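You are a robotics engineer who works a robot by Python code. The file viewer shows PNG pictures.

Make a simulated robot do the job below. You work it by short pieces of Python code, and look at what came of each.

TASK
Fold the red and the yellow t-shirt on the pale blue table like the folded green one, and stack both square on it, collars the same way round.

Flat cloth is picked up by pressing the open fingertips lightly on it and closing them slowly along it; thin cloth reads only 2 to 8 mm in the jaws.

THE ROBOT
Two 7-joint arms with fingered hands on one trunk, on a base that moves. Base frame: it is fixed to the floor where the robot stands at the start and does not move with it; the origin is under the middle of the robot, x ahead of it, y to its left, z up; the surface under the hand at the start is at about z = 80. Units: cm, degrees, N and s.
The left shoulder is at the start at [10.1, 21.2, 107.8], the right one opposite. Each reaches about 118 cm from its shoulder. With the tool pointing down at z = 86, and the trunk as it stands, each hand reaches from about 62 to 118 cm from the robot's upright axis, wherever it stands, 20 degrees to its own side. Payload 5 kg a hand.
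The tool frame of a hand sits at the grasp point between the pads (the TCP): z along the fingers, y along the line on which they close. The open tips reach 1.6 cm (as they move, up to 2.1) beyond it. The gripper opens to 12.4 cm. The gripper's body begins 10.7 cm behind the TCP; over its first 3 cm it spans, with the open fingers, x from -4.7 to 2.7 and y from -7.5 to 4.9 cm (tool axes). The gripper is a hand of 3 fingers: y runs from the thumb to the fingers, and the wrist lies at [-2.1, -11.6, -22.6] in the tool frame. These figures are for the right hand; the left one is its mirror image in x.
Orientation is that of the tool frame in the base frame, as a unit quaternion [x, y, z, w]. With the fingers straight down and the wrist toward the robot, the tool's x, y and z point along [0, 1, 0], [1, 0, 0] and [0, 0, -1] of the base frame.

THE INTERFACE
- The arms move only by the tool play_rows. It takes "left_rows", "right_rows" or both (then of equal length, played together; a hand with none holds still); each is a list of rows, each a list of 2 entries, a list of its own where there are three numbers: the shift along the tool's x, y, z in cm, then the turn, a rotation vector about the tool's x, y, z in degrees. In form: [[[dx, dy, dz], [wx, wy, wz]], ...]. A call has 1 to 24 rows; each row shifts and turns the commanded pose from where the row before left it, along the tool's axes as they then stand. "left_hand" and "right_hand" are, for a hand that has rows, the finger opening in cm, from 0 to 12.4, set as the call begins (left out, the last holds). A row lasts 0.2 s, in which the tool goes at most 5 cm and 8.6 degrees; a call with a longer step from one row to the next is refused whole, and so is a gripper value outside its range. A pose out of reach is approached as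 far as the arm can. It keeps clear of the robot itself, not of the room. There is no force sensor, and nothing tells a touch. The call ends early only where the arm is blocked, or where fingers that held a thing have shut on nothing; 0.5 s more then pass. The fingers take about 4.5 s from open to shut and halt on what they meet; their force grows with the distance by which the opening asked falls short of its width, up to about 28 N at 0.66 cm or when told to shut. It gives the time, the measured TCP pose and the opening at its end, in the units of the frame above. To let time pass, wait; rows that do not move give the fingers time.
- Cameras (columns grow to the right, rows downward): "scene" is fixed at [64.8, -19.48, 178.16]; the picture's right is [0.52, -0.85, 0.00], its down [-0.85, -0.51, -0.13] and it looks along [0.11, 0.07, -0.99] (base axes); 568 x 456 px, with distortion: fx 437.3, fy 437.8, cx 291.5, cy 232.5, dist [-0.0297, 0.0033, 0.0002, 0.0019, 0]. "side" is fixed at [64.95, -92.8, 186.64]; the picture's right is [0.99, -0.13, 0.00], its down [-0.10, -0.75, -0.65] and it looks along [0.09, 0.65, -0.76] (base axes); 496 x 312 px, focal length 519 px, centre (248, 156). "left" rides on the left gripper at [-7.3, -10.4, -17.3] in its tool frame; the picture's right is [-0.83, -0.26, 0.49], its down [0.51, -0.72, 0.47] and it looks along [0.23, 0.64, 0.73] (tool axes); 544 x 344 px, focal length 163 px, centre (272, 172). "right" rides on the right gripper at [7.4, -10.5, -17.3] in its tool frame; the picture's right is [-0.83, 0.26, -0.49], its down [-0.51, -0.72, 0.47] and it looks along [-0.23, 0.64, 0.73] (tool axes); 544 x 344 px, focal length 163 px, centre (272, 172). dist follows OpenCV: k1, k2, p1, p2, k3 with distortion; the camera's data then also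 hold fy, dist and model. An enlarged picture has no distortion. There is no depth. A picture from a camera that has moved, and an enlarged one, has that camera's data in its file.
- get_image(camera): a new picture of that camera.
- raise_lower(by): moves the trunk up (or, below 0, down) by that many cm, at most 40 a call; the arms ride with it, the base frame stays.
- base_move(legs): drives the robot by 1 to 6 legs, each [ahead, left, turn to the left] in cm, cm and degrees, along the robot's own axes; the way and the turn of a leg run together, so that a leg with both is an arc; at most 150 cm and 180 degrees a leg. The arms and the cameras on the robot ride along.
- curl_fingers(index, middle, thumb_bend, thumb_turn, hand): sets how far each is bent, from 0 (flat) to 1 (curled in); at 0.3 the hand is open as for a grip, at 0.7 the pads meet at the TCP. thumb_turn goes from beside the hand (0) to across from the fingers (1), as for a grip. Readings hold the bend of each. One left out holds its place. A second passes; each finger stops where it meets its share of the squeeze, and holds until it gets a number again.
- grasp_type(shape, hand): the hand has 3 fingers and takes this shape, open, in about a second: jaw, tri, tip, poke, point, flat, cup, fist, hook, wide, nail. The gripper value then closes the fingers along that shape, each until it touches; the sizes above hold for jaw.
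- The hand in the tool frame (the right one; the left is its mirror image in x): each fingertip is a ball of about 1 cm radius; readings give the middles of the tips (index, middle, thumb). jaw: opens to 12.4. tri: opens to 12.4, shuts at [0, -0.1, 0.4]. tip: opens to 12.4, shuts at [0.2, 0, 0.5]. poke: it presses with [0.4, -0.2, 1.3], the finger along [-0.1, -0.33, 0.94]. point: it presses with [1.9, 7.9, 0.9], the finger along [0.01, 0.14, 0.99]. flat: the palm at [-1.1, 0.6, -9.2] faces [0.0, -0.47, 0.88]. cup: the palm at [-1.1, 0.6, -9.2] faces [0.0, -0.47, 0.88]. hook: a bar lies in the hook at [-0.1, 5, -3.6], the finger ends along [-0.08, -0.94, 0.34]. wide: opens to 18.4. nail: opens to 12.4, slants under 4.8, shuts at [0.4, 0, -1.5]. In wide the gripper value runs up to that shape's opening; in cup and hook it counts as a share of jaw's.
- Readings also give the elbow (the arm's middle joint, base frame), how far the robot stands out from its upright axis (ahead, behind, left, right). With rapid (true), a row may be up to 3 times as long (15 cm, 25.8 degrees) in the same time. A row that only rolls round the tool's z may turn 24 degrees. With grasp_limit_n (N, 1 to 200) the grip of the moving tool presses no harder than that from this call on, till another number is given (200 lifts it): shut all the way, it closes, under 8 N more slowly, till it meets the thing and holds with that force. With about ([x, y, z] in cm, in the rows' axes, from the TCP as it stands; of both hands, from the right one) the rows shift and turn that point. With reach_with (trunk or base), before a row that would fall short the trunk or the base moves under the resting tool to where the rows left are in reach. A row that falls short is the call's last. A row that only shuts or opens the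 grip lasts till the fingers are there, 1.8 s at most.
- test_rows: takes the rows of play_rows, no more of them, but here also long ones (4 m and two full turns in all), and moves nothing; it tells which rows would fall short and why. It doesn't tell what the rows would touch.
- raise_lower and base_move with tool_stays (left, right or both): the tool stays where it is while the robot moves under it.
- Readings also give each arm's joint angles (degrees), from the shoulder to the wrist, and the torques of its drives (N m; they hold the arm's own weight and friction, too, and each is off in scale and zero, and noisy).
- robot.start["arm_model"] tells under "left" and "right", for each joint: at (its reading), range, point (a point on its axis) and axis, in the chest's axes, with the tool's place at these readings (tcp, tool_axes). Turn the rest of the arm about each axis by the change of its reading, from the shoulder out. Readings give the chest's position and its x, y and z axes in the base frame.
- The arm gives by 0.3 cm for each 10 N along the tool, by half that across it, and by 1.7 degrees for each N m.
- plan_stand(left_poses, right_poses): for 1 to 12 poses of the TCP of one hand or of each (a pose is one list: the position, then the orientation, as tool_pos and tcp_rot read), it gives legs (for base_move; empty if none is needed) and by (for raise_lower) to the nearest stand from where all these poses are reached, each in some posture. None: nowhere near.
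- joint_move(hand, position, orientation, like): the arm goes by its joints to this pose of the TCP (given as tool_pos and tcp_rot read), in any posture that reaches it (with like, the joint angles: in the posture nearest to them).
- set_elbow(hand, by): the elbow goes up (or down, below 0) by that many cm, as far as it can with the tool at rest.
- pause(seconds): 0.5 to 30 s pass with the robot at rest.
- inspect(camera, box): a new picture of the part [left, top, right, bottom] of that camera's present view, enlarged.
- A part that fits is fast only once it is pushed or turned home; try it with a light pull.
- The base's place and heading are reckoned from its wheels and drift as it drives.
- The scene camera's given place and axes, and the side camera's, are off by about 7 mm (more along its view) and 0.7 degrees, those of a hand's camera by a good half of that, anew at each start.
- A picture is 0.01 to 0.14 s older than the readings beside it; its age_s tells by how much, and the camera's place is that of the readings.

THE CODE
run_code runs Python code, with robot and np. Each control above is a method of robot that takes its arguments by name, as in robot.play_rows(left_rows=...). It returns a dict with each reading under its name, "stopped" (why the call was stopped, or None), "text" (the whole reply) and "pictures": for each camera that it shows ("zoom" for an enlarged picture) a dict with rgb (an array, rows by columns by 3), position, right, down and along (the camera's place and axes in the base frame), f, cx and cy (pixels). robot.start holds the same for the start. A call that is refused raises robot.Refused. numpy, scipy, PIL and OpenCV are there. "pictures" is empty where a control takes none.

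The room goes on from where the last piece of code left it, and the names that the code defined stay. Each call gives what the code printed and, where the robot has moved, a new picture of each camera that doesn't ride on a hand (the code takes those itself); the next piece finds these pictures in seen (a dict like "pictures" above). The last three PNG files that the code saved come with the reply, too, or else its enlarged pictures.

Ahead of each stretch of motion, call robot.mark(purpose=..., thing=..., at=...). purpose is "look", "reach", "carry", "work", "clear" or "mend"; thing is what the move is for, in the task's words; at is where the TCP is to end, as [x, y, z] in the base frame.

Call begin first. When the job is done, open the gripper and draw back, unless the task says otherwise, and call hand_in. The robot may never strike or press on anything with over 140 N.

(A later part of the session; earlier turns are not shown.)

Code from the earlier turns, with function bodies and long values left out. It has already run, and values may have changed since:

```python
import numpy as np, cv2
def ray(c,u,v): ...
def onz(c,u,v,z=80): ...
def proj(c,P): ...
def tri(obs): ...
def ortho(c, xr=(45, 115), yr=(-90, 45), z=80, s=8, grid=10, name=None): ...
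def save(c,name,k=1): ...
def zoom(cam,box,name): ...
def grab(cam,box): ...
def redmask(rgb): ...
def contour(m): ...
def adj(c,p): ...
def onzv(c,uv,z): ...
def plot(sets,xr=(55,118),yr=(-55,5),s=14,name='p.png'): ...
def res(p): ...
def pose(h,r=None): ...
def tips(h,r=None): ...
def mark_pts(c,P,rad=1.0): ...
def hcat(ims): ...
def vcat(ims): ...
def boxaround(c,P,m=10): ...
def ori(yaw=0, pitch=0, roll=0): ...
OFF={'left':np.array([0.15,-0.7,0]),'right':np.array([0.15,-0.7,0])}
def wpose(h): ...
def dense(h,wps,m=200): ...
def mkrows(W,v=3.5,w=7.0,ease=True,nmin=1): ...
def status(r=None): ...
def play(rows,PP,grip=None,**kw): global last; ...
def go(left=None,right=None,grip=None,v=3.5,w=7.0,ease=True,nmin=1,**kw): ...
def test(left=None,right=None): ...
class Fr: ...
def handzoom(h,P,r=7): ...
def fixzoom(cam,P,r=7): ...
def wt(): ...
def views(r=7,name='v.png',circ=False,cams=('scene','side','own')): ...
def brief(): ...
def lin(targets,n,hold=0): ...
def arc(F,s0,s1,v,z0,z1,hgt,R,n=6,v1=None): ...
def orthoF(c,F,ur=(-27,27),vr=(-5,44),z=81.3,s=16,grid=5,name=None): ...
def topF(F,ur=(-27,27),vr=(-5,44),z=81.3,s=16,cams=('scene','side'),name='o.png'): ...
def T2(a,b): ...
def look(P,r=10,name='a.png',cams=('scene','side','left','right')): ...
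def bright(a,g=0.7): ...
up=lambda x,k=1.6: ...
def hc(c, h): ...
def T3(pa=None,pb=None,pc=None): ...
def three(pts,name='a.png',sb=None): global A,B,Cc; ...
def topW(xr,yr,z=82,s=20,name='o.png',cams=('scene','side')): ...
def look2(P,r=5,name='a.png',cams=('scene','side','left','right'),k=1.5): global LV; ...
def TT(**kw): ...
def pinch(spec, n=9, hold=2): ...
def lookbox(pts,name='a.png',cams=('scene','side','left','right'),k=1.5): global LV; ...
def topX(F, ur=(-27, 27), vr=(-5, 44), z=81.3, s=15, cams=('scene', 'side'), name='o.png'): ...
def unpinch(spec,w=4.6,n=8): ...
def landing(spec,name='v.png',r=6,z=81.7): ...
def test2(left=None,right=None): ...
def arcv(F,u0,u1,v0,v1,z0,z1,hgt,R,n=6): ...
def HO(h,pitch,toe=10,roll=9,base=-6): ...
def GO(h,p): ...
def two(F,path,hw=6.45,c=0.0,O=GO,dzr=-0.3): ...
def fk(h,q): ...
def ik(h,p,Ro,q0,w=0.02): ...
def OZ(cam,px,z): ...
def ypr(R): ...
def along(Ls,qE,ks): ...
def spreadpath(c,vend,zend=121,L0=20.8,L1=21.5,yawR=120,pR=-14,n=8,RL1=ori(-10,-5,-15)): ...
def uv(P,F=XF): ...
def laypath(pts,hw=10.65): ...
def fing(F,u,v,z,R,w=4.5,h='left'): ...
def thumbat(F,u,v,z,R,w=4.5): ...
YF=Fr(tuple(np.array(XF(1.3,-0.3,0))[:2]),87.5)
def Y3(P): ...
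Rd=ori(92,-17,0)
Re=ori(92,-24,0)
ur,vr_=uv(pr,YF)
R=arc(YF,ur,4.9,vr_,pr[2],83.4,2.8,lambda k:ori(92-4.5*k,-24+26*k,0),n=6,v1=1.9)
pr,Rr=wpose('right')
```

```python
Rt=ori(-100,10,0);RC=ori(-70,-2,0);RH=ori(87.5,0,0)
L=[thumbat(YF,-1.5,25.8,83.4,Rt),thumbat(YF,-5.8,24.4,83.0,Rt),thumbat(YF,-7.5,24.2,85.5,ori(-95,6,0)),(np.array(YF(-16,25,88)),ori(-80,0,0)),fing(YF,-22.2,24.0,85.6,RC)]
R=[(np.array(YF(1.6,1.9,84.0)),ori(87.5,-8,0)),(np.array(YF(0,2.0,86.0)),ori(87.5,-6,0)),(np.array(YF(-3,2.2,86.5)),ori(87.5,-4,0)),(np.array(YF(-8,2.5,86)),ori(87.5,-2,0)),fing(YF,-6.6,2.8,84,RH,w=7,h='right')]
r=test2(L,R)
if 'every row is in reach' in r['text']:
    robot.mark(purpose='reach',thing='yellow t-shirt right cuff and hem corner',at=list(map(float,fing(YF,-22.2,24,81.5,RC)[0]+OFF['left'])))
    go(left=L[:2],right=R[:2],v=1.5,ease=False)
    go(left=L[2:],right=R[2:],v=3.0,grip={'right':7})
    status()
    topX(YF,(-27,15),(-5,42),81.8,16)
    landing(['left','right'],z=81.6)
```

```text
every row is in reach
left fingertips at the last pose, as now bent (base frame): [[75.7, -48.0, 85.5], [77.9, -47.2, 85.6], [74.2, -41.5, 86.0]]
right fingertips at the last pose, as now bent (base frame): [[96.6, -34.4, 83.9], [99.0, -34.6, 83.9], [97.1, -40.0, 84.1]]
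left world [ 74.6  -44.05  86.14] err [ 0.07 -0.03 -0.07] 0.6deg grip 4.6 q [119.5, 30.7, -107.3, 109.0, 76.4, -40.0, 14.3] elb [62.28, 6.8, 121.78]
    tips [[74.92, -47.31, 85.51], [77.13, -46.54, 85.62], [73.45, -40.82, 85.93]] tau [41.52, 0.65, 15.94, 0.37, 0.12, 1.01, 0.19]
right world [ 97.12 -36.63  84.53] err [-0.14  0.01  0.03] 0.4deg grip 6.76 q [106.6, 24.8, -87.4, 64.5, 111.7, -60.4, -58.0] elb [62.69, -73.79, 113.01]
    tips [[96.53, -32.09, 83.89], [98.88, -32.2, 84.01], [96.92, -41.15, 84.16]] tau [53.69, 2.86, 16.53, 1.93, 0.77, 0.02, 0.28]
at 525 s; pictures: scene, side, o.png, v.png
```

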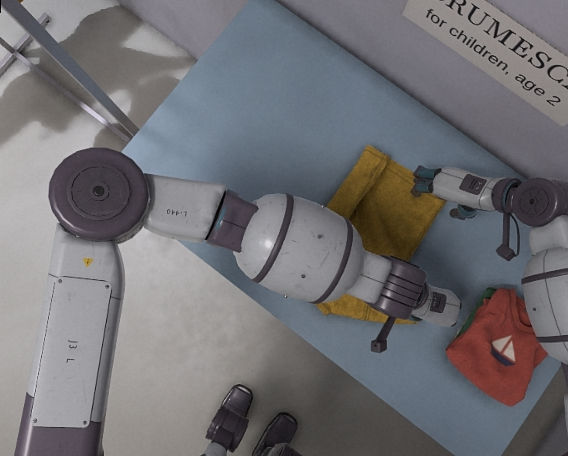

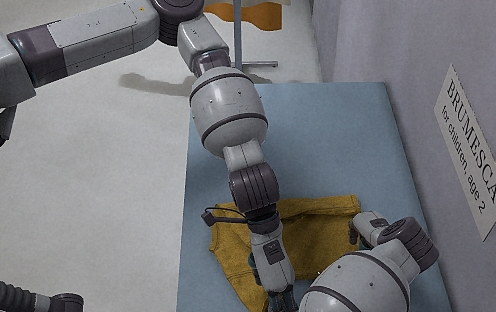

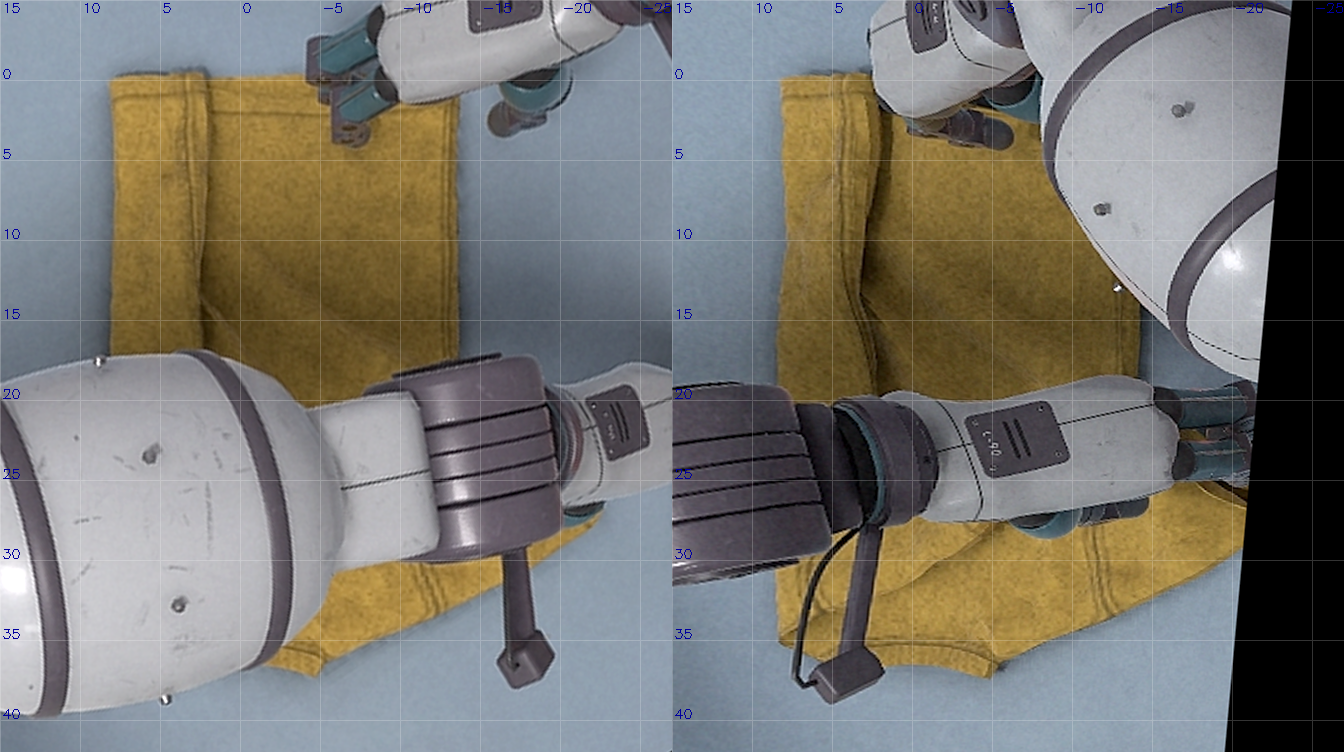

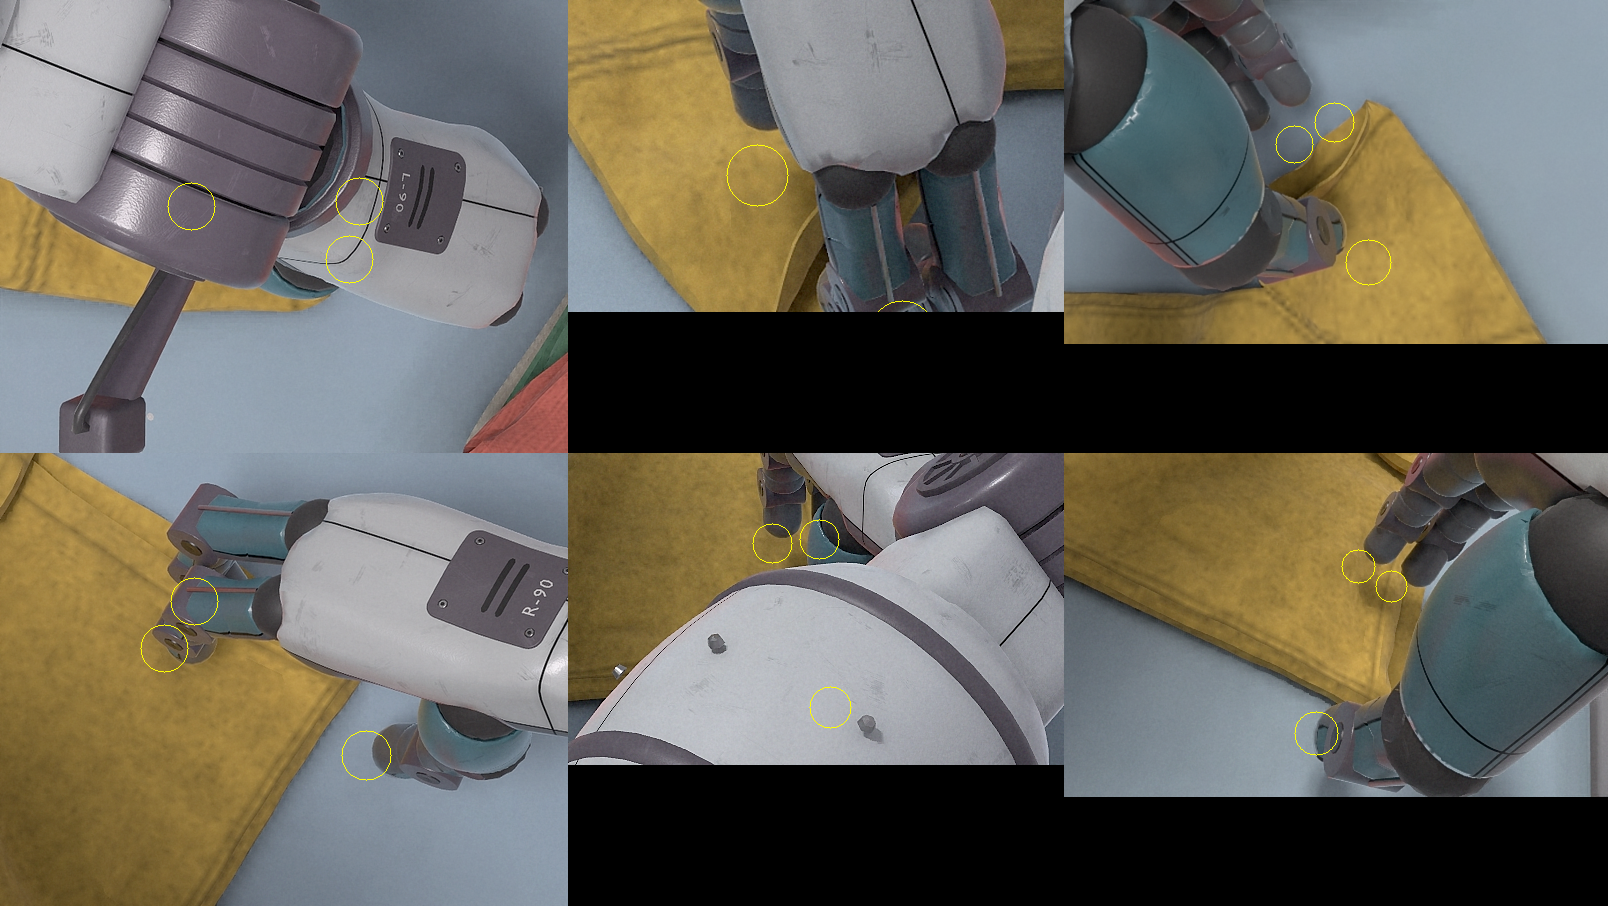

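```python
Lt=fing(YF,-22.8,23.9,81.45,RC,w=4.0);Rt_=fing(YF,-6.4,2.8,81.45,RH,w=6.8,h='right')
play(*lin({'left':(Lt[0]+[0,0,1.8],RC),'right':(Rt_[0]+[0,0,1.0],RH)},3),grip={'left':4.0})
play(*lin({'left':Lt,'right':Rt_},3));brief()
pinch({'left':(-1.6,0.0)},8)
V=look2(np.array(YF(-18,26,82)),r=5,name='a.png',cams=('side','left','right'))
```

```text
l z 82.05 err [ 0.03 -0.03  0.2 ] rot [-0.   0.1 -0. ] g 3.96 [[-0.79, 2.92, 0.54], [1.49, 2.93, 0.51], [-0.03, -3.08, 0.37]] [39.16, 1.06, 11.81, 0.71, 0.33, -0.04, 0.12]
r z 81.95 err [-0.16  0.01  0.03] rot [ 0.3 -0.2  0.1] g 6.76 [[0.8, 4.51, 0.61], [-1.55, 4.51, 0.5], [-0.01, -4.52, 0.4]] [52.61, 4.31, 15.18, 1.98, 0.68, 0.12, 0.23]
l z 82.05 err [ 0.04 -0.07  0.22] rot [ 0.4  0.3 -0. ] g 0.0 [[-0.61, 0.79, 0.63], [1.61, 0.2, 0.5], [0.1, -1.08, 0.47]] [36.95, 0.33, 10.89, 1.34, 0.59, 0.32, 0.21]
r z 81.95 err [-0.19 -0.    0.07] rot [ 0.3 -0.2  0.1] g 7.0 [[0.8, 4.51, 0.61], [-1.55, 4.51, 0.5], [-0.01, -4.52, 0.4]] [52.88, 2.2, 15.4, 1.44, 0.62, 0.08, 0.21]
at 530 s; pictures: scene, side, a.png
```

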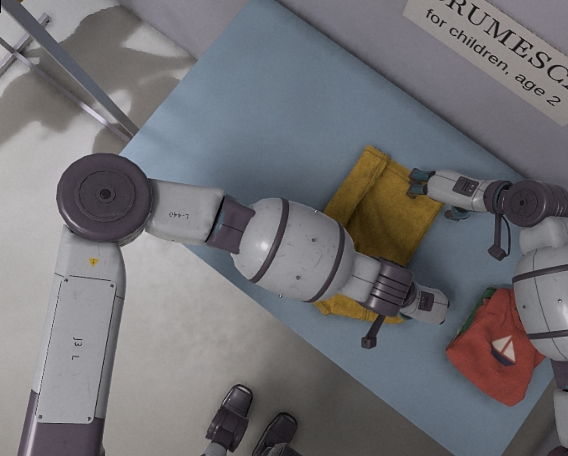

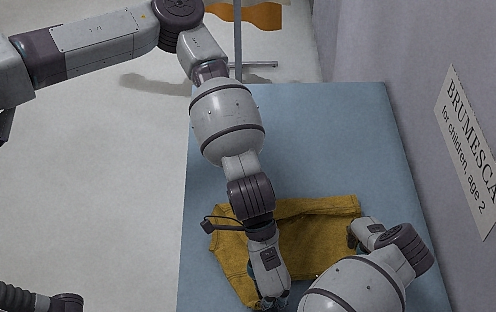

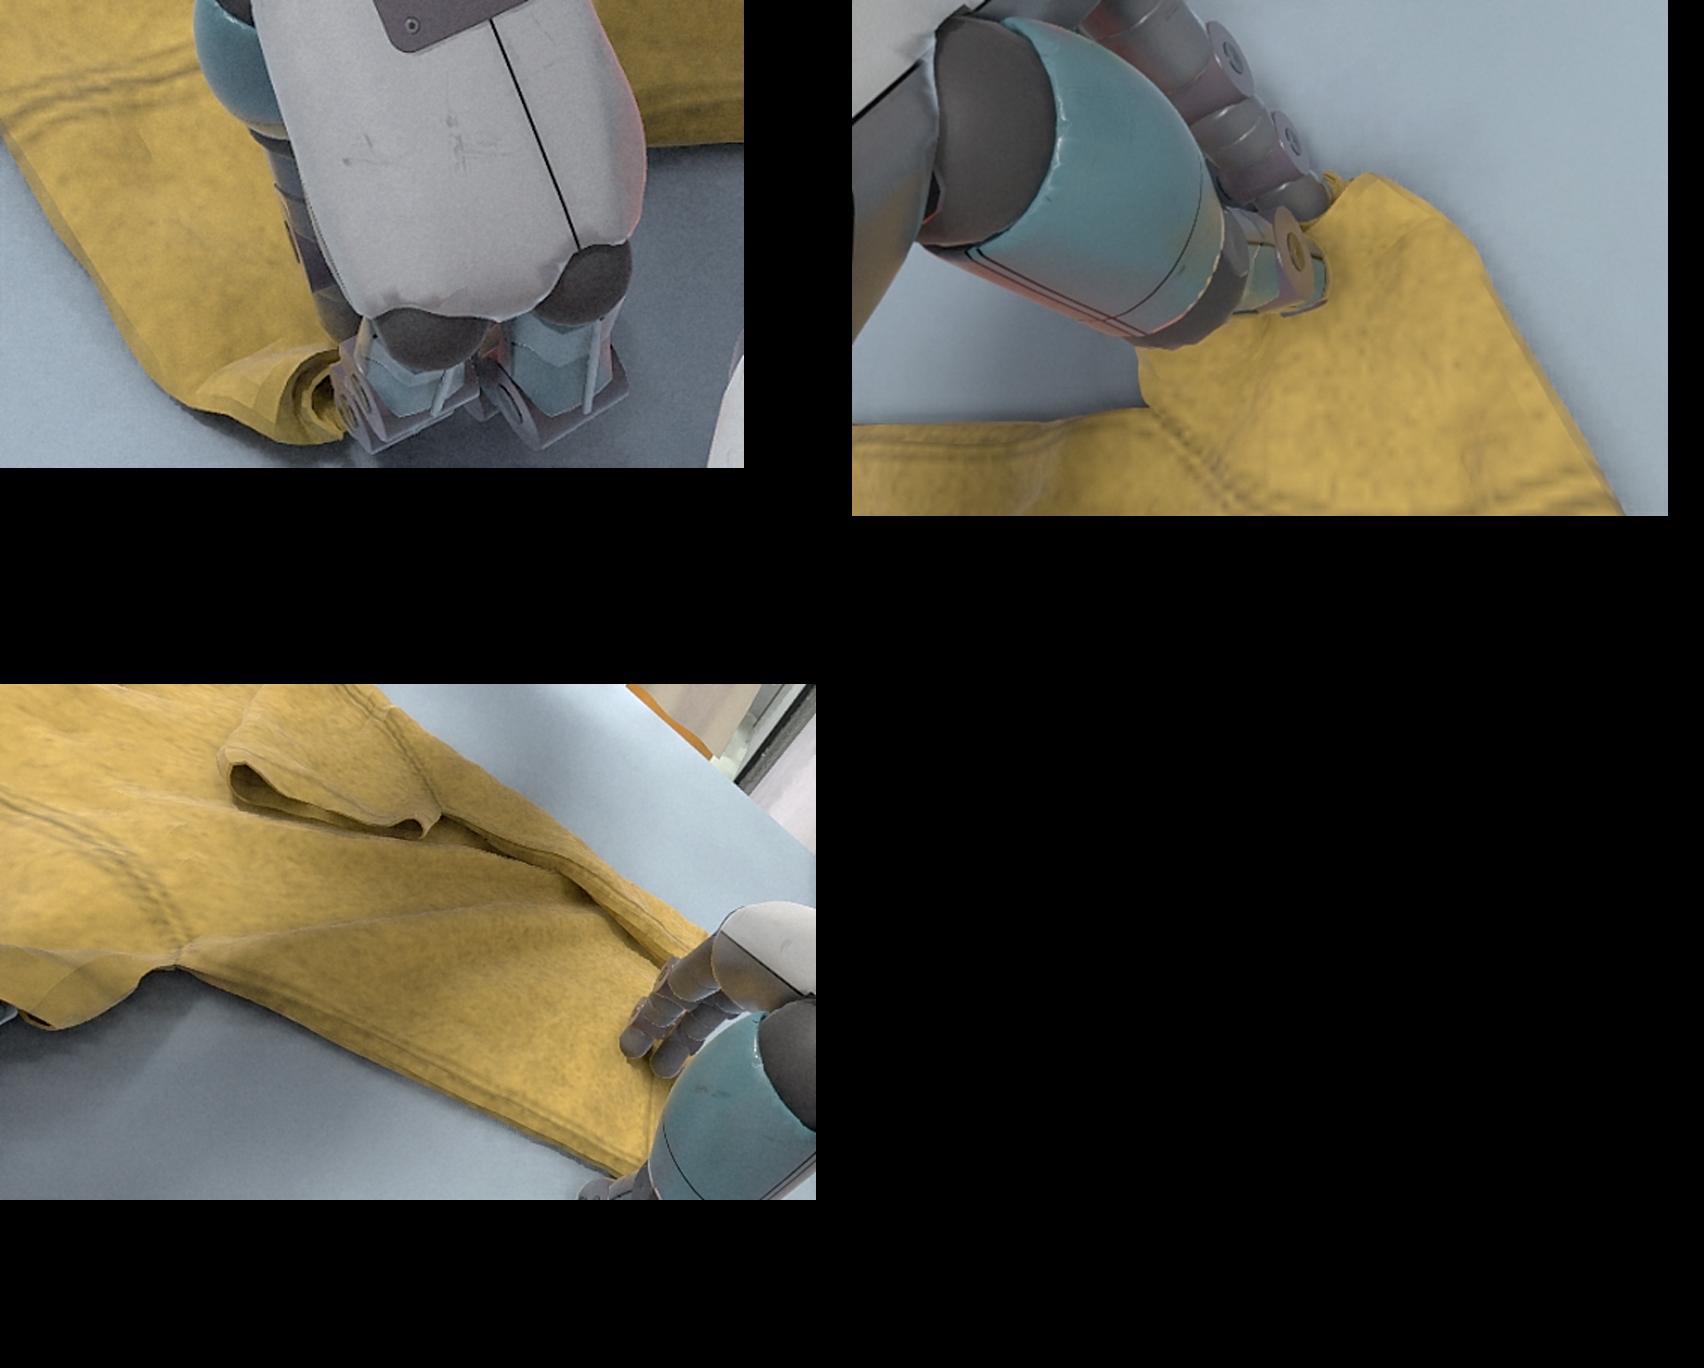

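```python
pl,Rl=wpose('left');ul,vl=uv(pl,YF);print(ul,vl)
L=arc(YF,ul,1.2,vl,82.05,84.8,5.6,lambda k:ori(-70-35*k,-2,0),n=6,v1=vl+0.3)
r=test2(L,None)
if 'every row is in reach' in r['text']:
    robot.mark(purpose='work',thing='yellow t-shirt: fold the right side in',at=list(map(float,L[-1][0]+OFF['left'])))
    go(left=L,v=1.9)
    brief()
    topX(YF,(-22,15),(-5,42),82,16)
    V=look2(np.array(YF(-11,5,82)),r=5,name='a.png',cams=('scene','right','left','side'))
```

```text
-18.8 26.0
every row is in reach
left fingertips at the last pose, as now bent (base frame): [[74.4, -24.8, 84.1], [76.9, -24.6, 84.3], [75.6, -23.2, 84.5]]
l z 84.80 err [-0.08  0.02  0.09] rot [ 0.4 -0.3 -0.3] g 0.0 [[-0.88, 0.99, 0.76], [1.48, 0.0, 0.31], [-0.16, -0.74, 0.4]] [39.71, 1.37, 14.93, 1.31, 1.09, 0.07, 0.28]
r z 81.95 err [-0.13  0.02  0.  ] rot [ 0.2 -0.2  0.1] g 6.96 [[0.84, 4.4, 0.52], [-1.64, 4.47, 0.5], [-0.01, -4.52, 0.4]] [52.1, 3.36, 15.23, 1.59, 0.39, 0.05, 0.11]
at 534 s; pictures: scene, side, o.png, a.png
```

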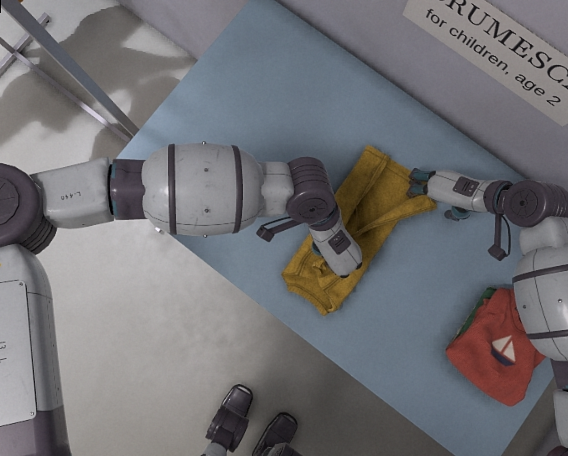

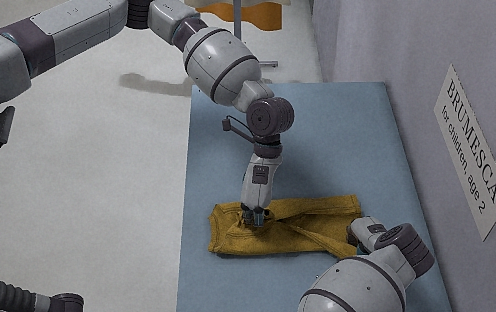

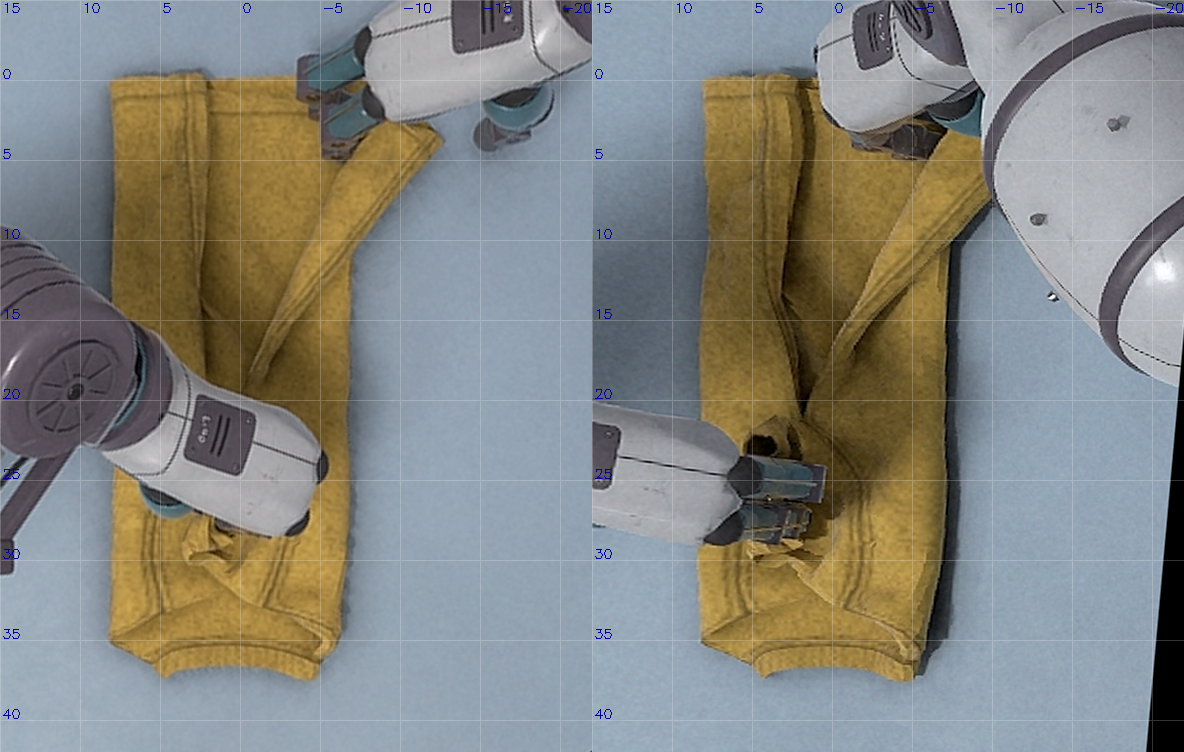

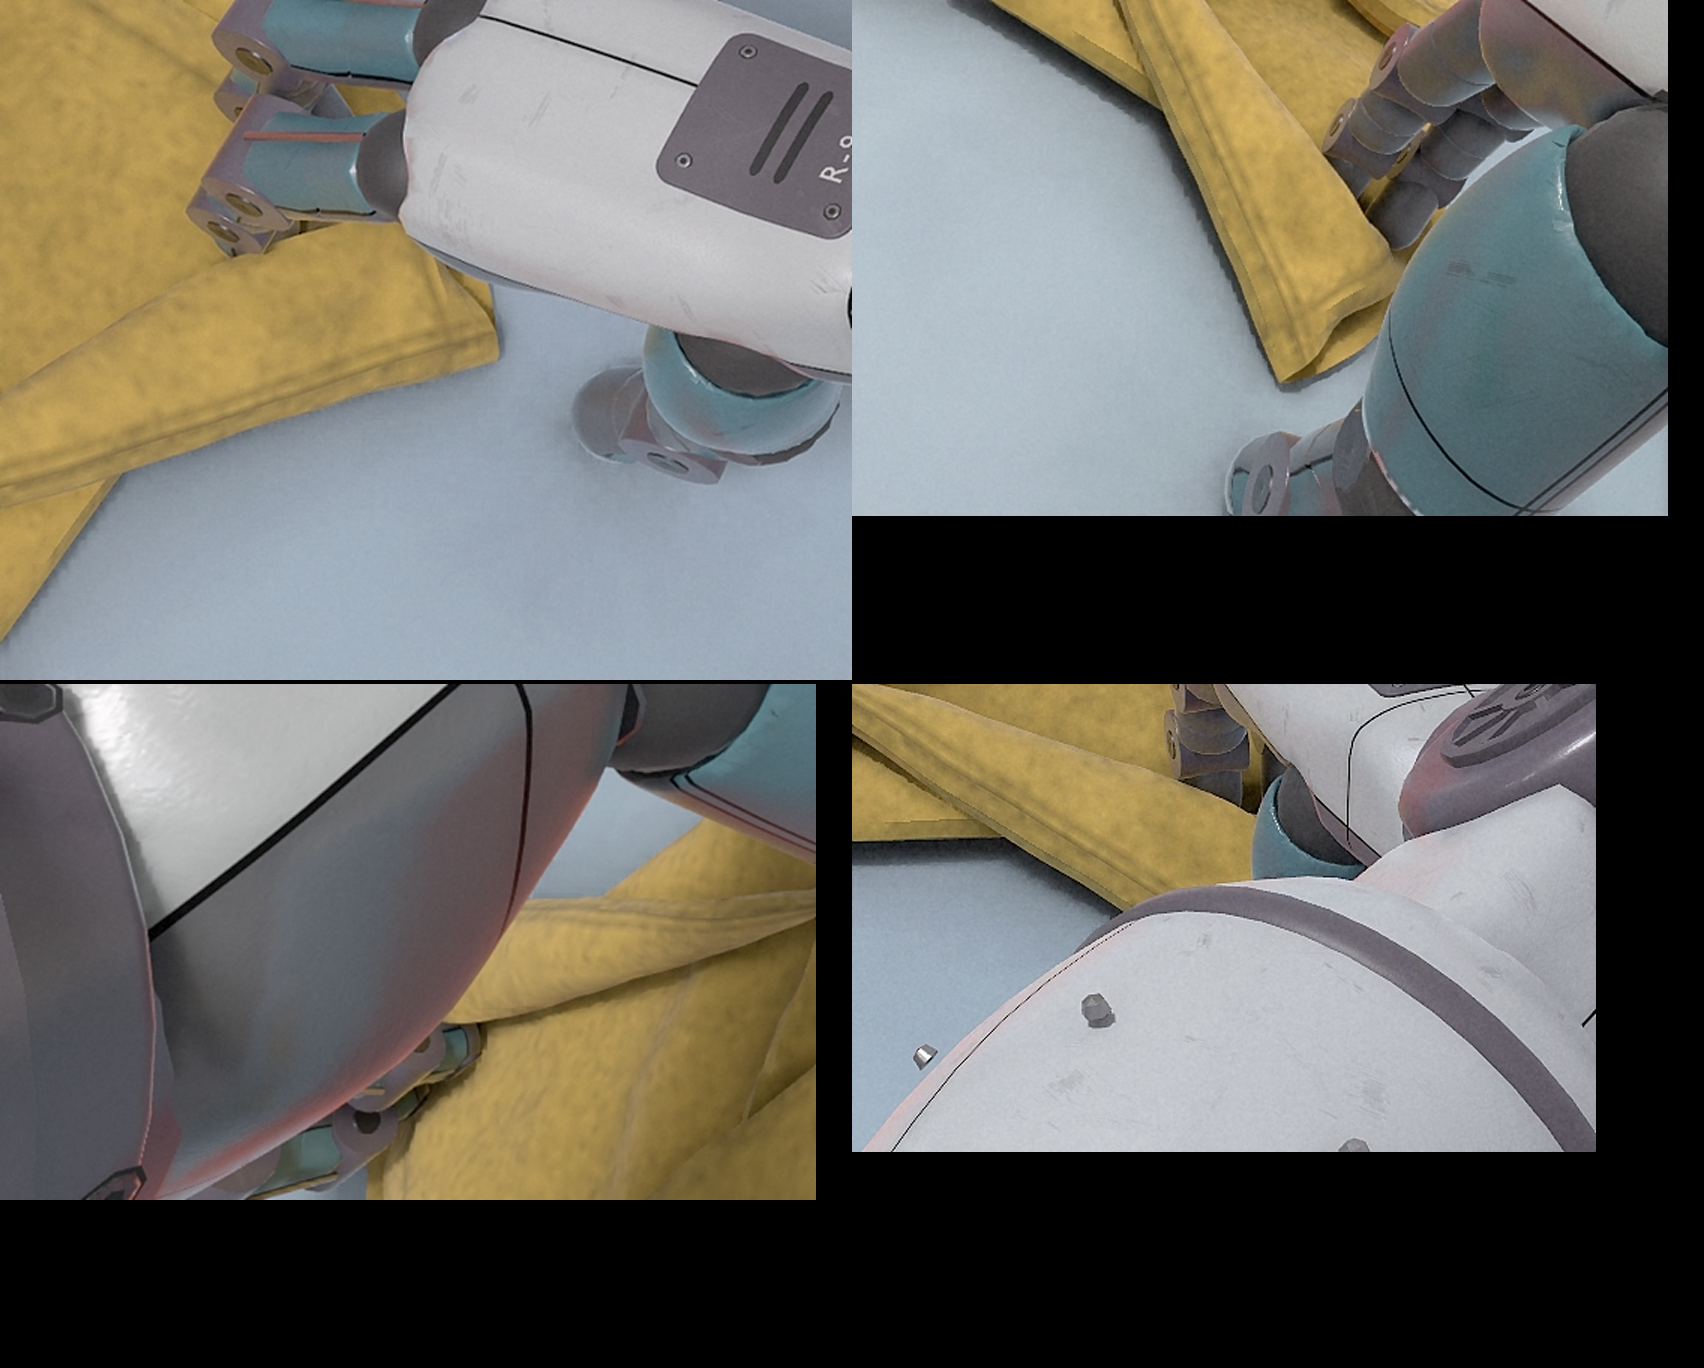

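```python
pl,Rl=wpose('left');ul,vl=uv(pl,YF)
go(left=[(np.array(YF(-0.4,vl,86.2)),Rl),(np.array(YF(-2.2,vl,86.0)),Rl),(np.array(YF(-2.2,vl,84.9)),Rl)],v=1.3)
brief()
topX(YF,(-22,15),(-5,42),82,16)
V=look2(np.array(YF(-11,6,82)),r=4,name='a.png',cams=('scene','right','left','side'))
```

```text
l z 84.90 err [ 0.01 -0.03  0.05] rot [ 0.4 -0.3 -0.3] g 0.0 [[-0.88, 0.99, 0.76], [1.48, 0.0, 0.31], [-0.16, -0.74, 0.4]] [39.56, 2.47, 15.23, 1.28, 1.1, 0.24, 0.2]
r z 81.95 err [-0.14 -0.01  0.  ] rot [ 0.2 -0.2  0. ] g 7.04 [[0.82, 4.55, 0.55], [-1.62, 4.47, 0.55], [-0.01, -4.52, 0.4]] [53.58, 2.54, 14.83, 0.92, 0.53, 0.0, 0.23]
at 536 s; pictures: scene, side, o.png, a.png
```

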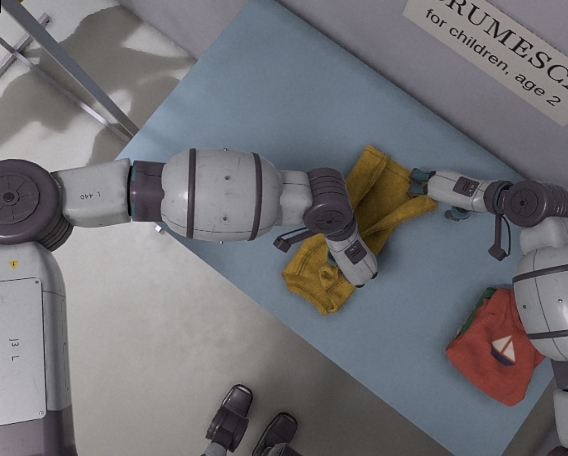

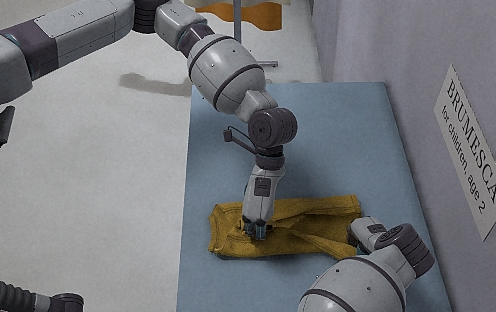

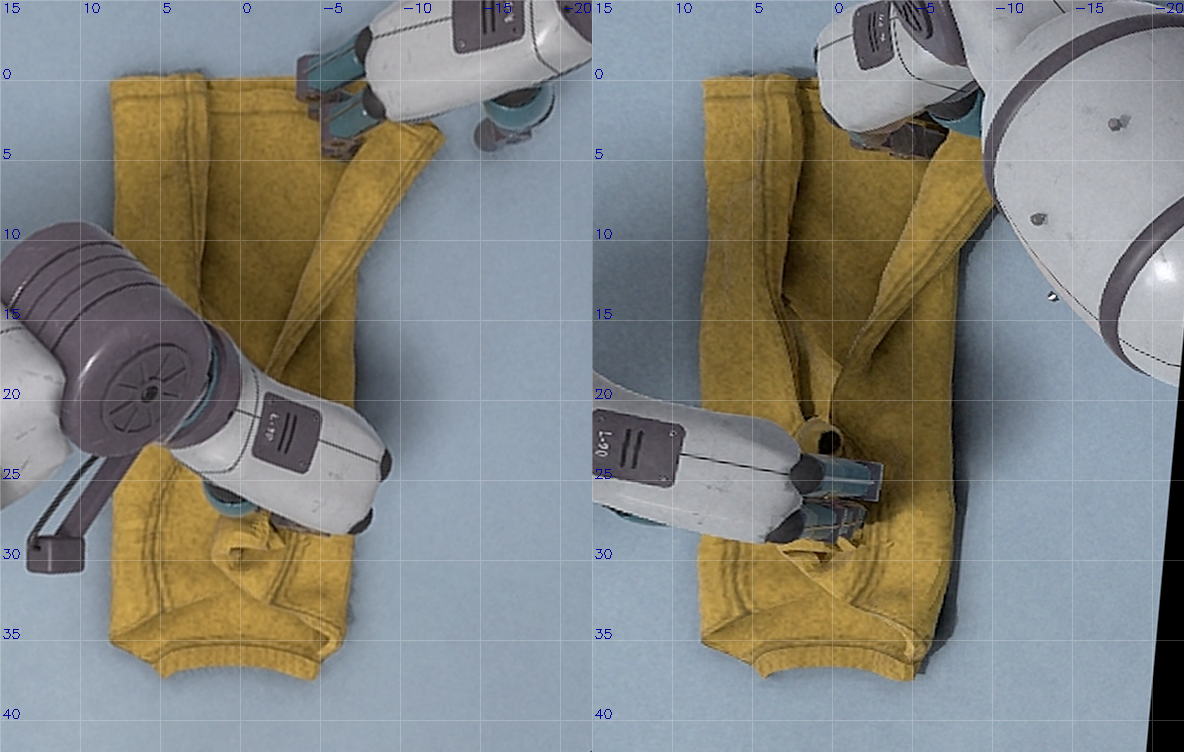

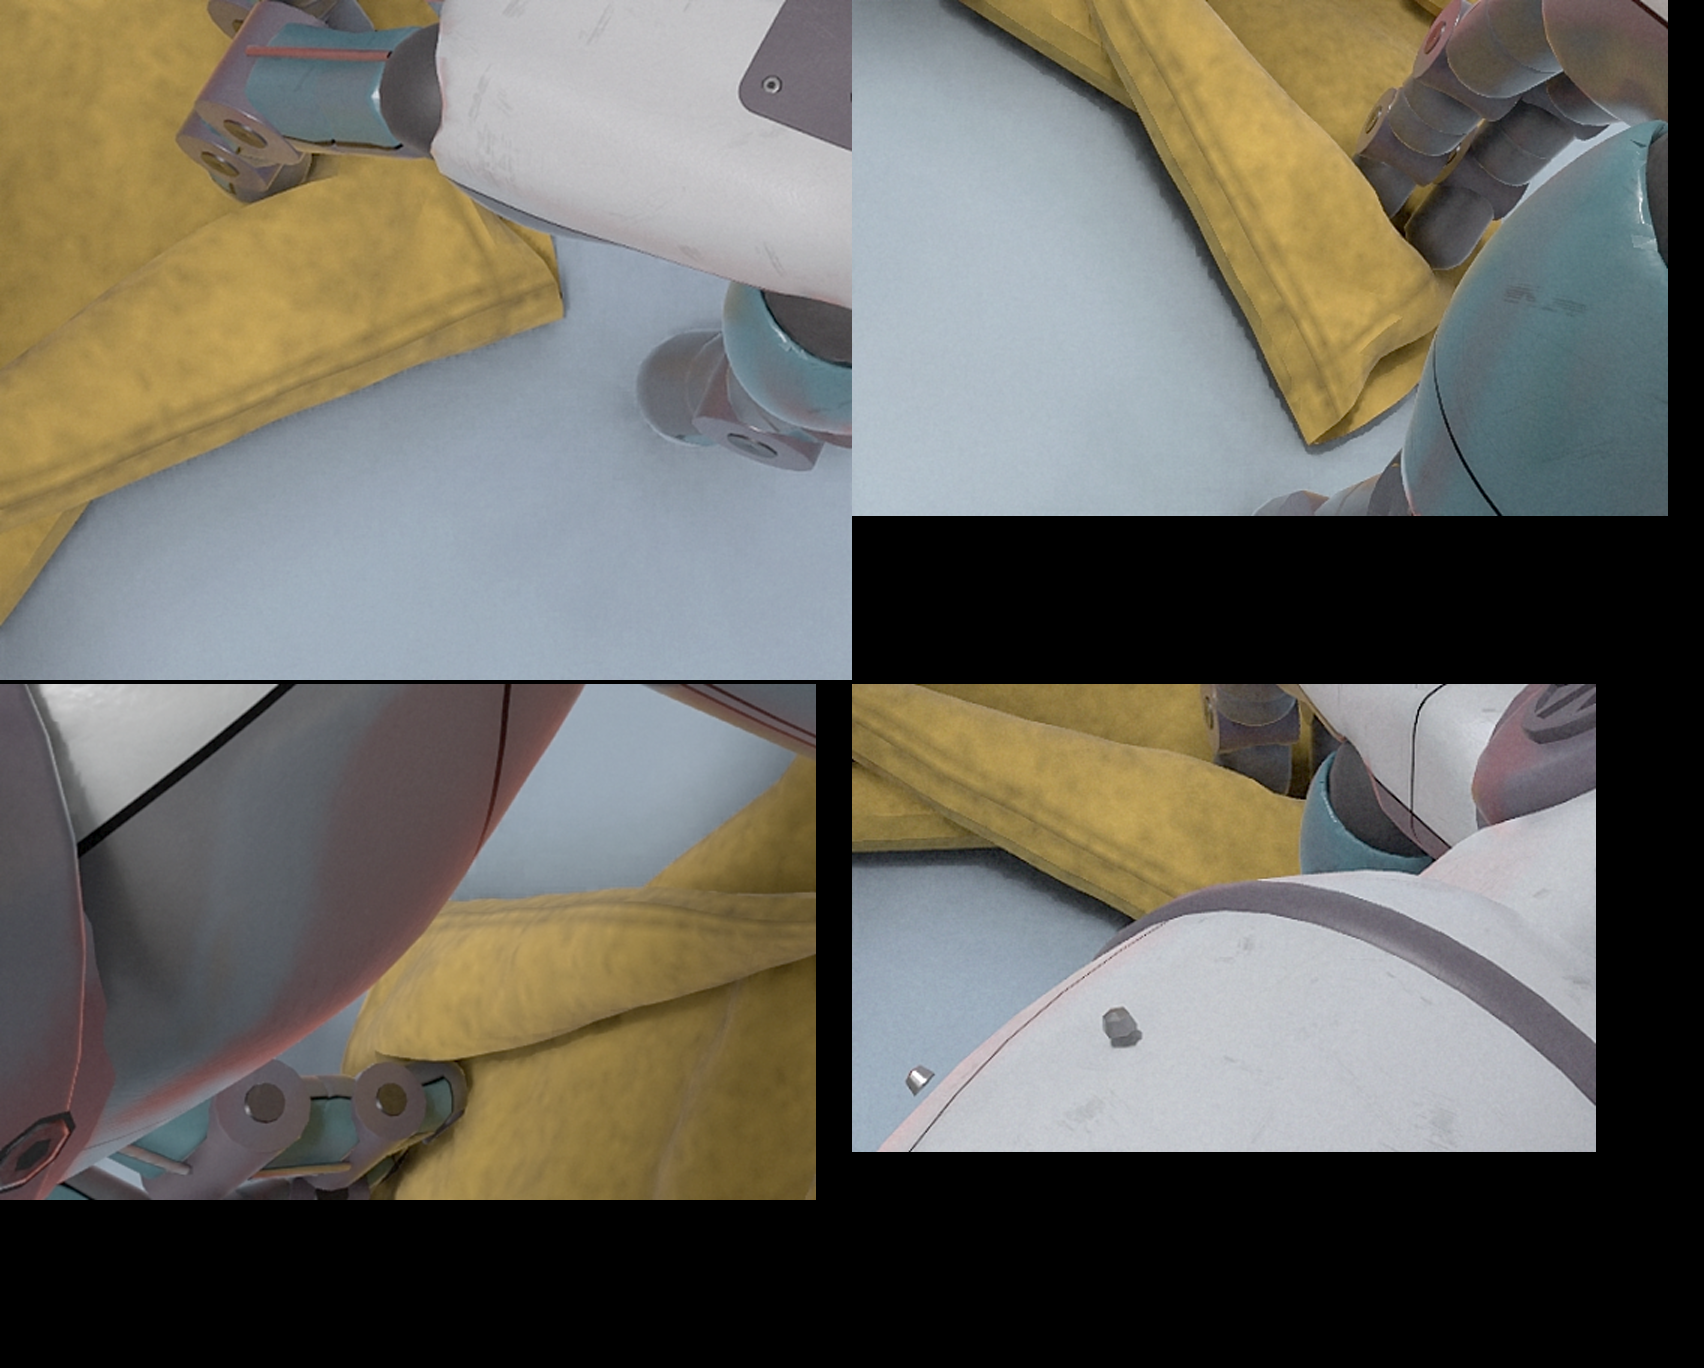

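```python
t=TT(scene=(563,318),right=(1312,443));print('corner',Y3(t),t[1])
def online(px,cam,a,b):
    best=min((np.linalg.norm(np.concatenate(TT(**{'scene':px,cam:tuple(np.array(a)+(np.array(b)-np.array(a))*s)})[1])),s) for s in np.linspace(-0.3,1.3,161))
    t=TT(**{'scene':px,cam:tuple(np.array(a)+(np.array(b)-np.array(a))*best[1])});return Y3(t),round(best[0],1),round(best[1],2)
for px in((440,322),(320,365),(200,412),(80,470),(10,505)):
    print(px,online(px,'side',(1190,895),(870,735)),online(px,'right',(1330,385),(1130,25)))
print(Y3(OZ('scene',(440,175),83)),Y3(OZ('scene',(250,203),83)),Y3(OZ('scene',(100,305),83)))
```

```text
corner [np.float64(-13.1), np.float64(3.4), 81.2] [[1.5, -1.7], [-1.5, -0.7]]
(440, 322) ([np.float64(-11.0), np.float64(5.3), 82.6], np.float64(0.6), np.float64(-0.19)) ([np.float64(-11.0), np.float64(5.2), 82.3], np.float64(0.8), np.float64(0.19))
(320, 365) ([np.float64(-9.5), np.float64(7.2), 82.7], np.float64(0.2), np.float64(0.11)) ([np.float64(-9.6), np.float64(7.0), 82.3], np.float64(0.2), np.float64(0.43))
(200, 412) ([np.float64(-8.2), np.float64(9.2), 82.8], np.float64(0.2), np.float64(0.41)) ([np.float64(-8.2), np.float64(9.1), 82.5], np.float64(0.6), np.float64(0.68))
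(80, 470) ([np.float64(-6.8), np.float64(11.4), 83.3], np.float64(0.4), np.float64(0.73)) ([np.float64(-6.9), np.float64(11.3), 82.9], np.float64(0.6), np.float64(0.94))
(10, 505) ([np.float64(-6.0), np.float64(12.8), 83.6], np.float64(0.3), np.float64(0.92)) ([np.float64(-6.1), np.float64(12.7), 83.2], np.float64(0.4), np.float64(1.1))
[np.float64(-9.5), np.float64(3.0), np.float64(83.0)] [np.float64(-6.8), np.float64(5.4), np.float64(83.0)] [np.float64(-5.5), np.float64(8.6), np.float64(83.0)]
at 536 s; pictures: none, as the robot has not moved
```

```python
pl,Rl=wpose('left')
Rf=ori(74,11,0)
T=fing(YF,-9.0,3.1,82.35,Rf,w=3.8,h='right')
mid=fing(YF,-6.8,2.9,82.3,ori(82,5,0),w=5.6,h='right')
play(*lin({'left':(np.array(YF(-2.8,26.5,83.9)),Rl),'right':mid},3),grip={'right':3.8})
play(*lin({'left':(np.array(YF(-4.6,26.8,83.9)),Rl),'right':T},5))
brief();print([Y3(p) for p in tips('right')-OFF['right']])
topX(YF,(-22,15),(-5,42),82,16)
V=look2(np.array(YF(-11,5,82)),r=4,name='a.png',cams=('scene','right'))
```

```text
l z 83.90 err [-0.01 -0.   -0.01] rot [ 0.4 -0.3 -0.3] g 0.0 [[-0.88, 0.99, 0.76], [1.48, 0.0, 0.31], [-0.16, -0.74, 0.4]] [40.53, 1.99, 15.39, 1.29, 1.18, 0.22, 0.17]
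r z 82.30 err [-0.11  0.02 -0.02] rot [ 0.1 -0.3 -0.2] g 2.4 [[0.78, 2.05, 0.46], [-1.59, 2.11, 0.49], [-0.04, -2.29, 0.32]] [48.75, 5.19, 16.68, 3.2, 0.64, 0.34, 0.08]
[[np.float64(-9.5), np.float64(4.6), np.float64(82.2)], [np.float64(-10.0), np.float64(2.2), np.float64(82.2)], [np.float64(-13.8), np.float64(4.7), np.float64(81.5)]]
at 539 s; pictures: scene, side, o.png, a.png
```

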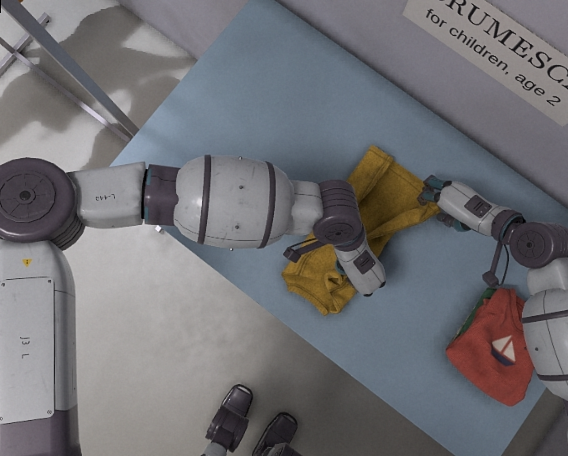

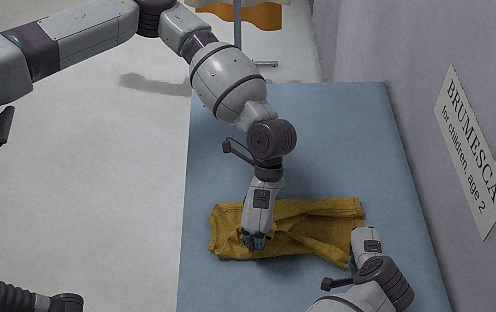

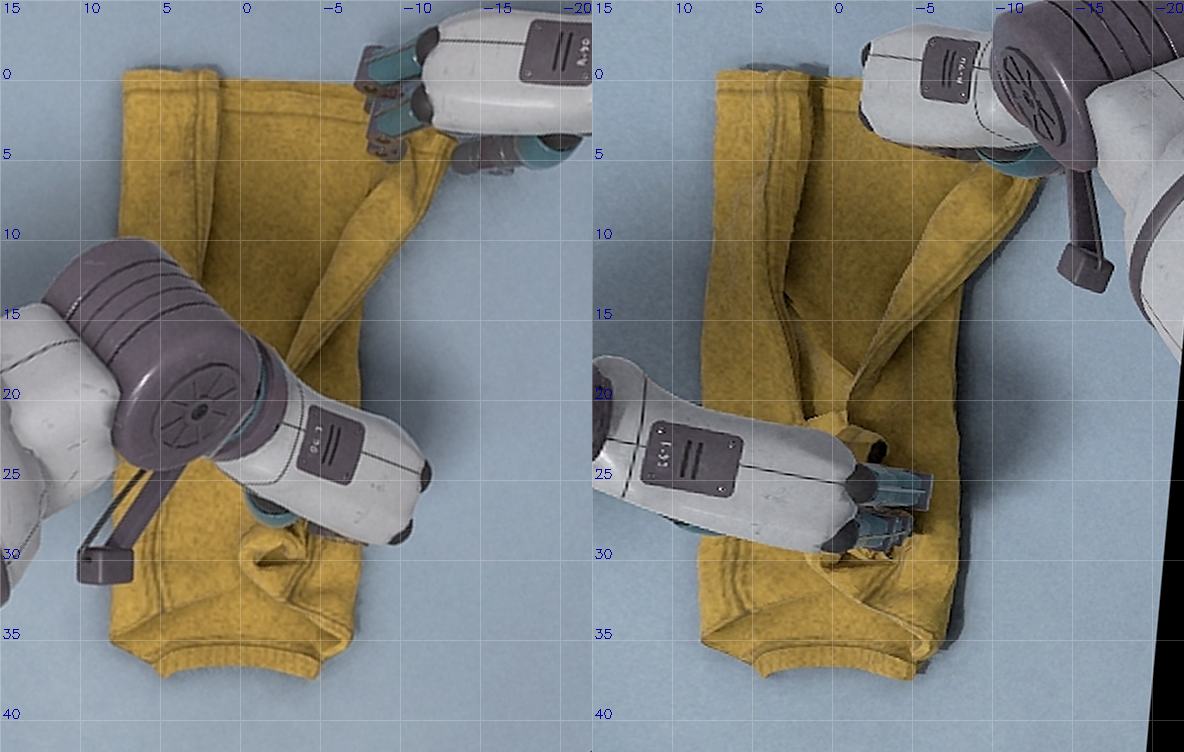

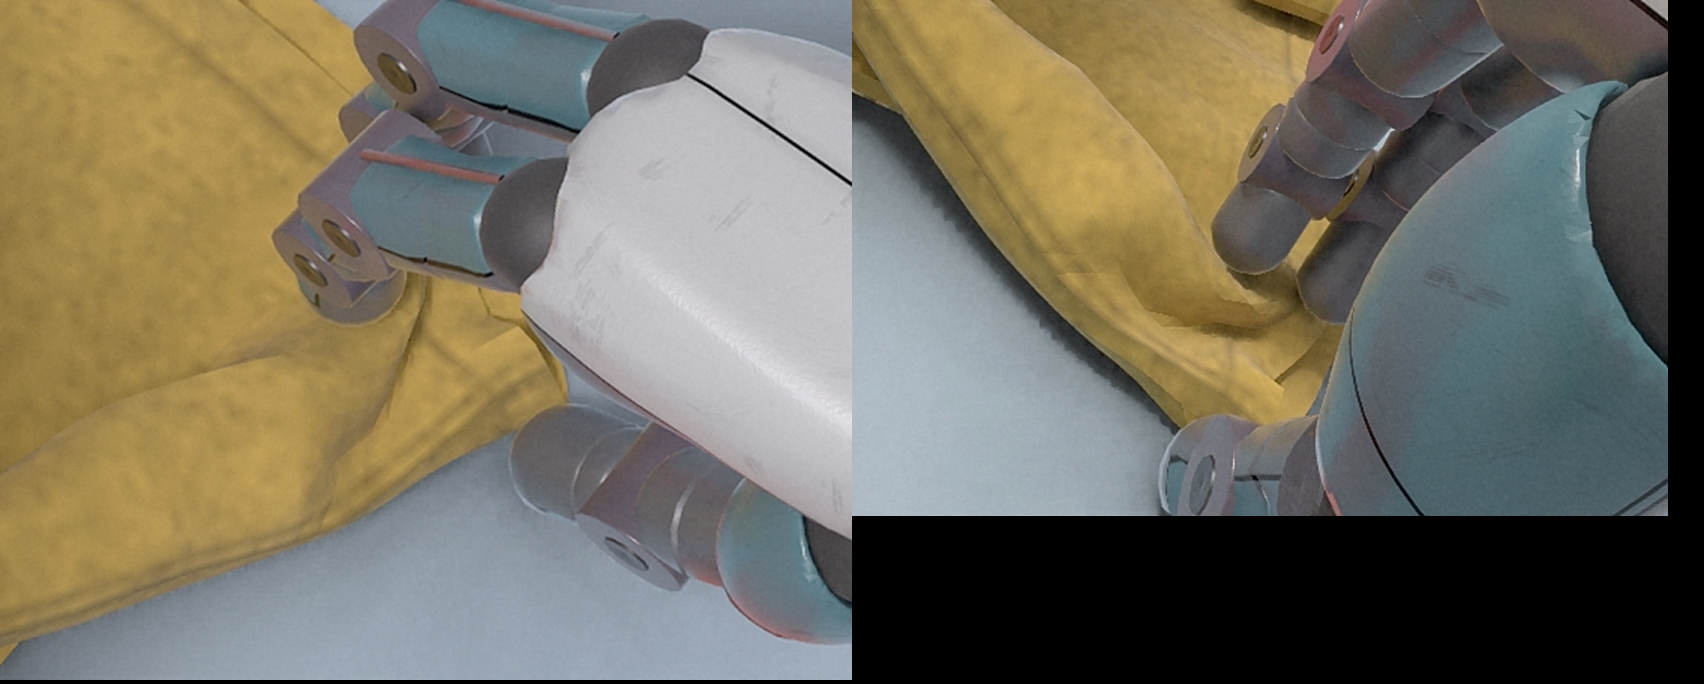

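```python
Rg=ori(74,6,0)
play(*lin({'right':fing(YF,-9.9,3.6,81.7,Rg,w=2.4,h='right')},2))
play(*lin({'right':fing(YF,-10.1,3.6,81.65,ori(74,12,0),w=0,h='right')},6,hold=2),grip={'right':0})
brief();print([Y3(p) for p in tips('right')-OFF['right']])
V=look2(np.array(YF(-11,5,82)),r=4,name='a.png',cams=('scene','right','left','side'))
```

```text
l z 83.90 err [-0.06  0.01  0.04] rot [ 0.4 -0.3 -0.3] g 0.0 [[-0.88, 0.99, 0.76], [1.48, 0.0, 0.31], [-0.16, -0.74, 0.4]] [40.75, 1.32, 15.38, 1.15, 1.15, 0.24, 0.25]
r z 81.94 err [-0.17 -0.08  0.3 ] rot [ 0.2 -0.1 -0.1] g 0.0 [[0.87, 0.47, 0.65], [-1.62, 0.35, 0.47], [-0.04, -1.32, 0.52]] [43.77, 3.46, 13.49, 2.73, 0.27, 0.33, 0.11]
[[np.float64(-10.3), np.float64(5.1), np.float64(81.7)], [np.float64(-11.0), np.float64(2.7), np.float64(81.9)], [np.float64(-12.3), np.float64(4.6), np.float64(81.5)]]
at 542 s; pictures: scene, side, a.png
```

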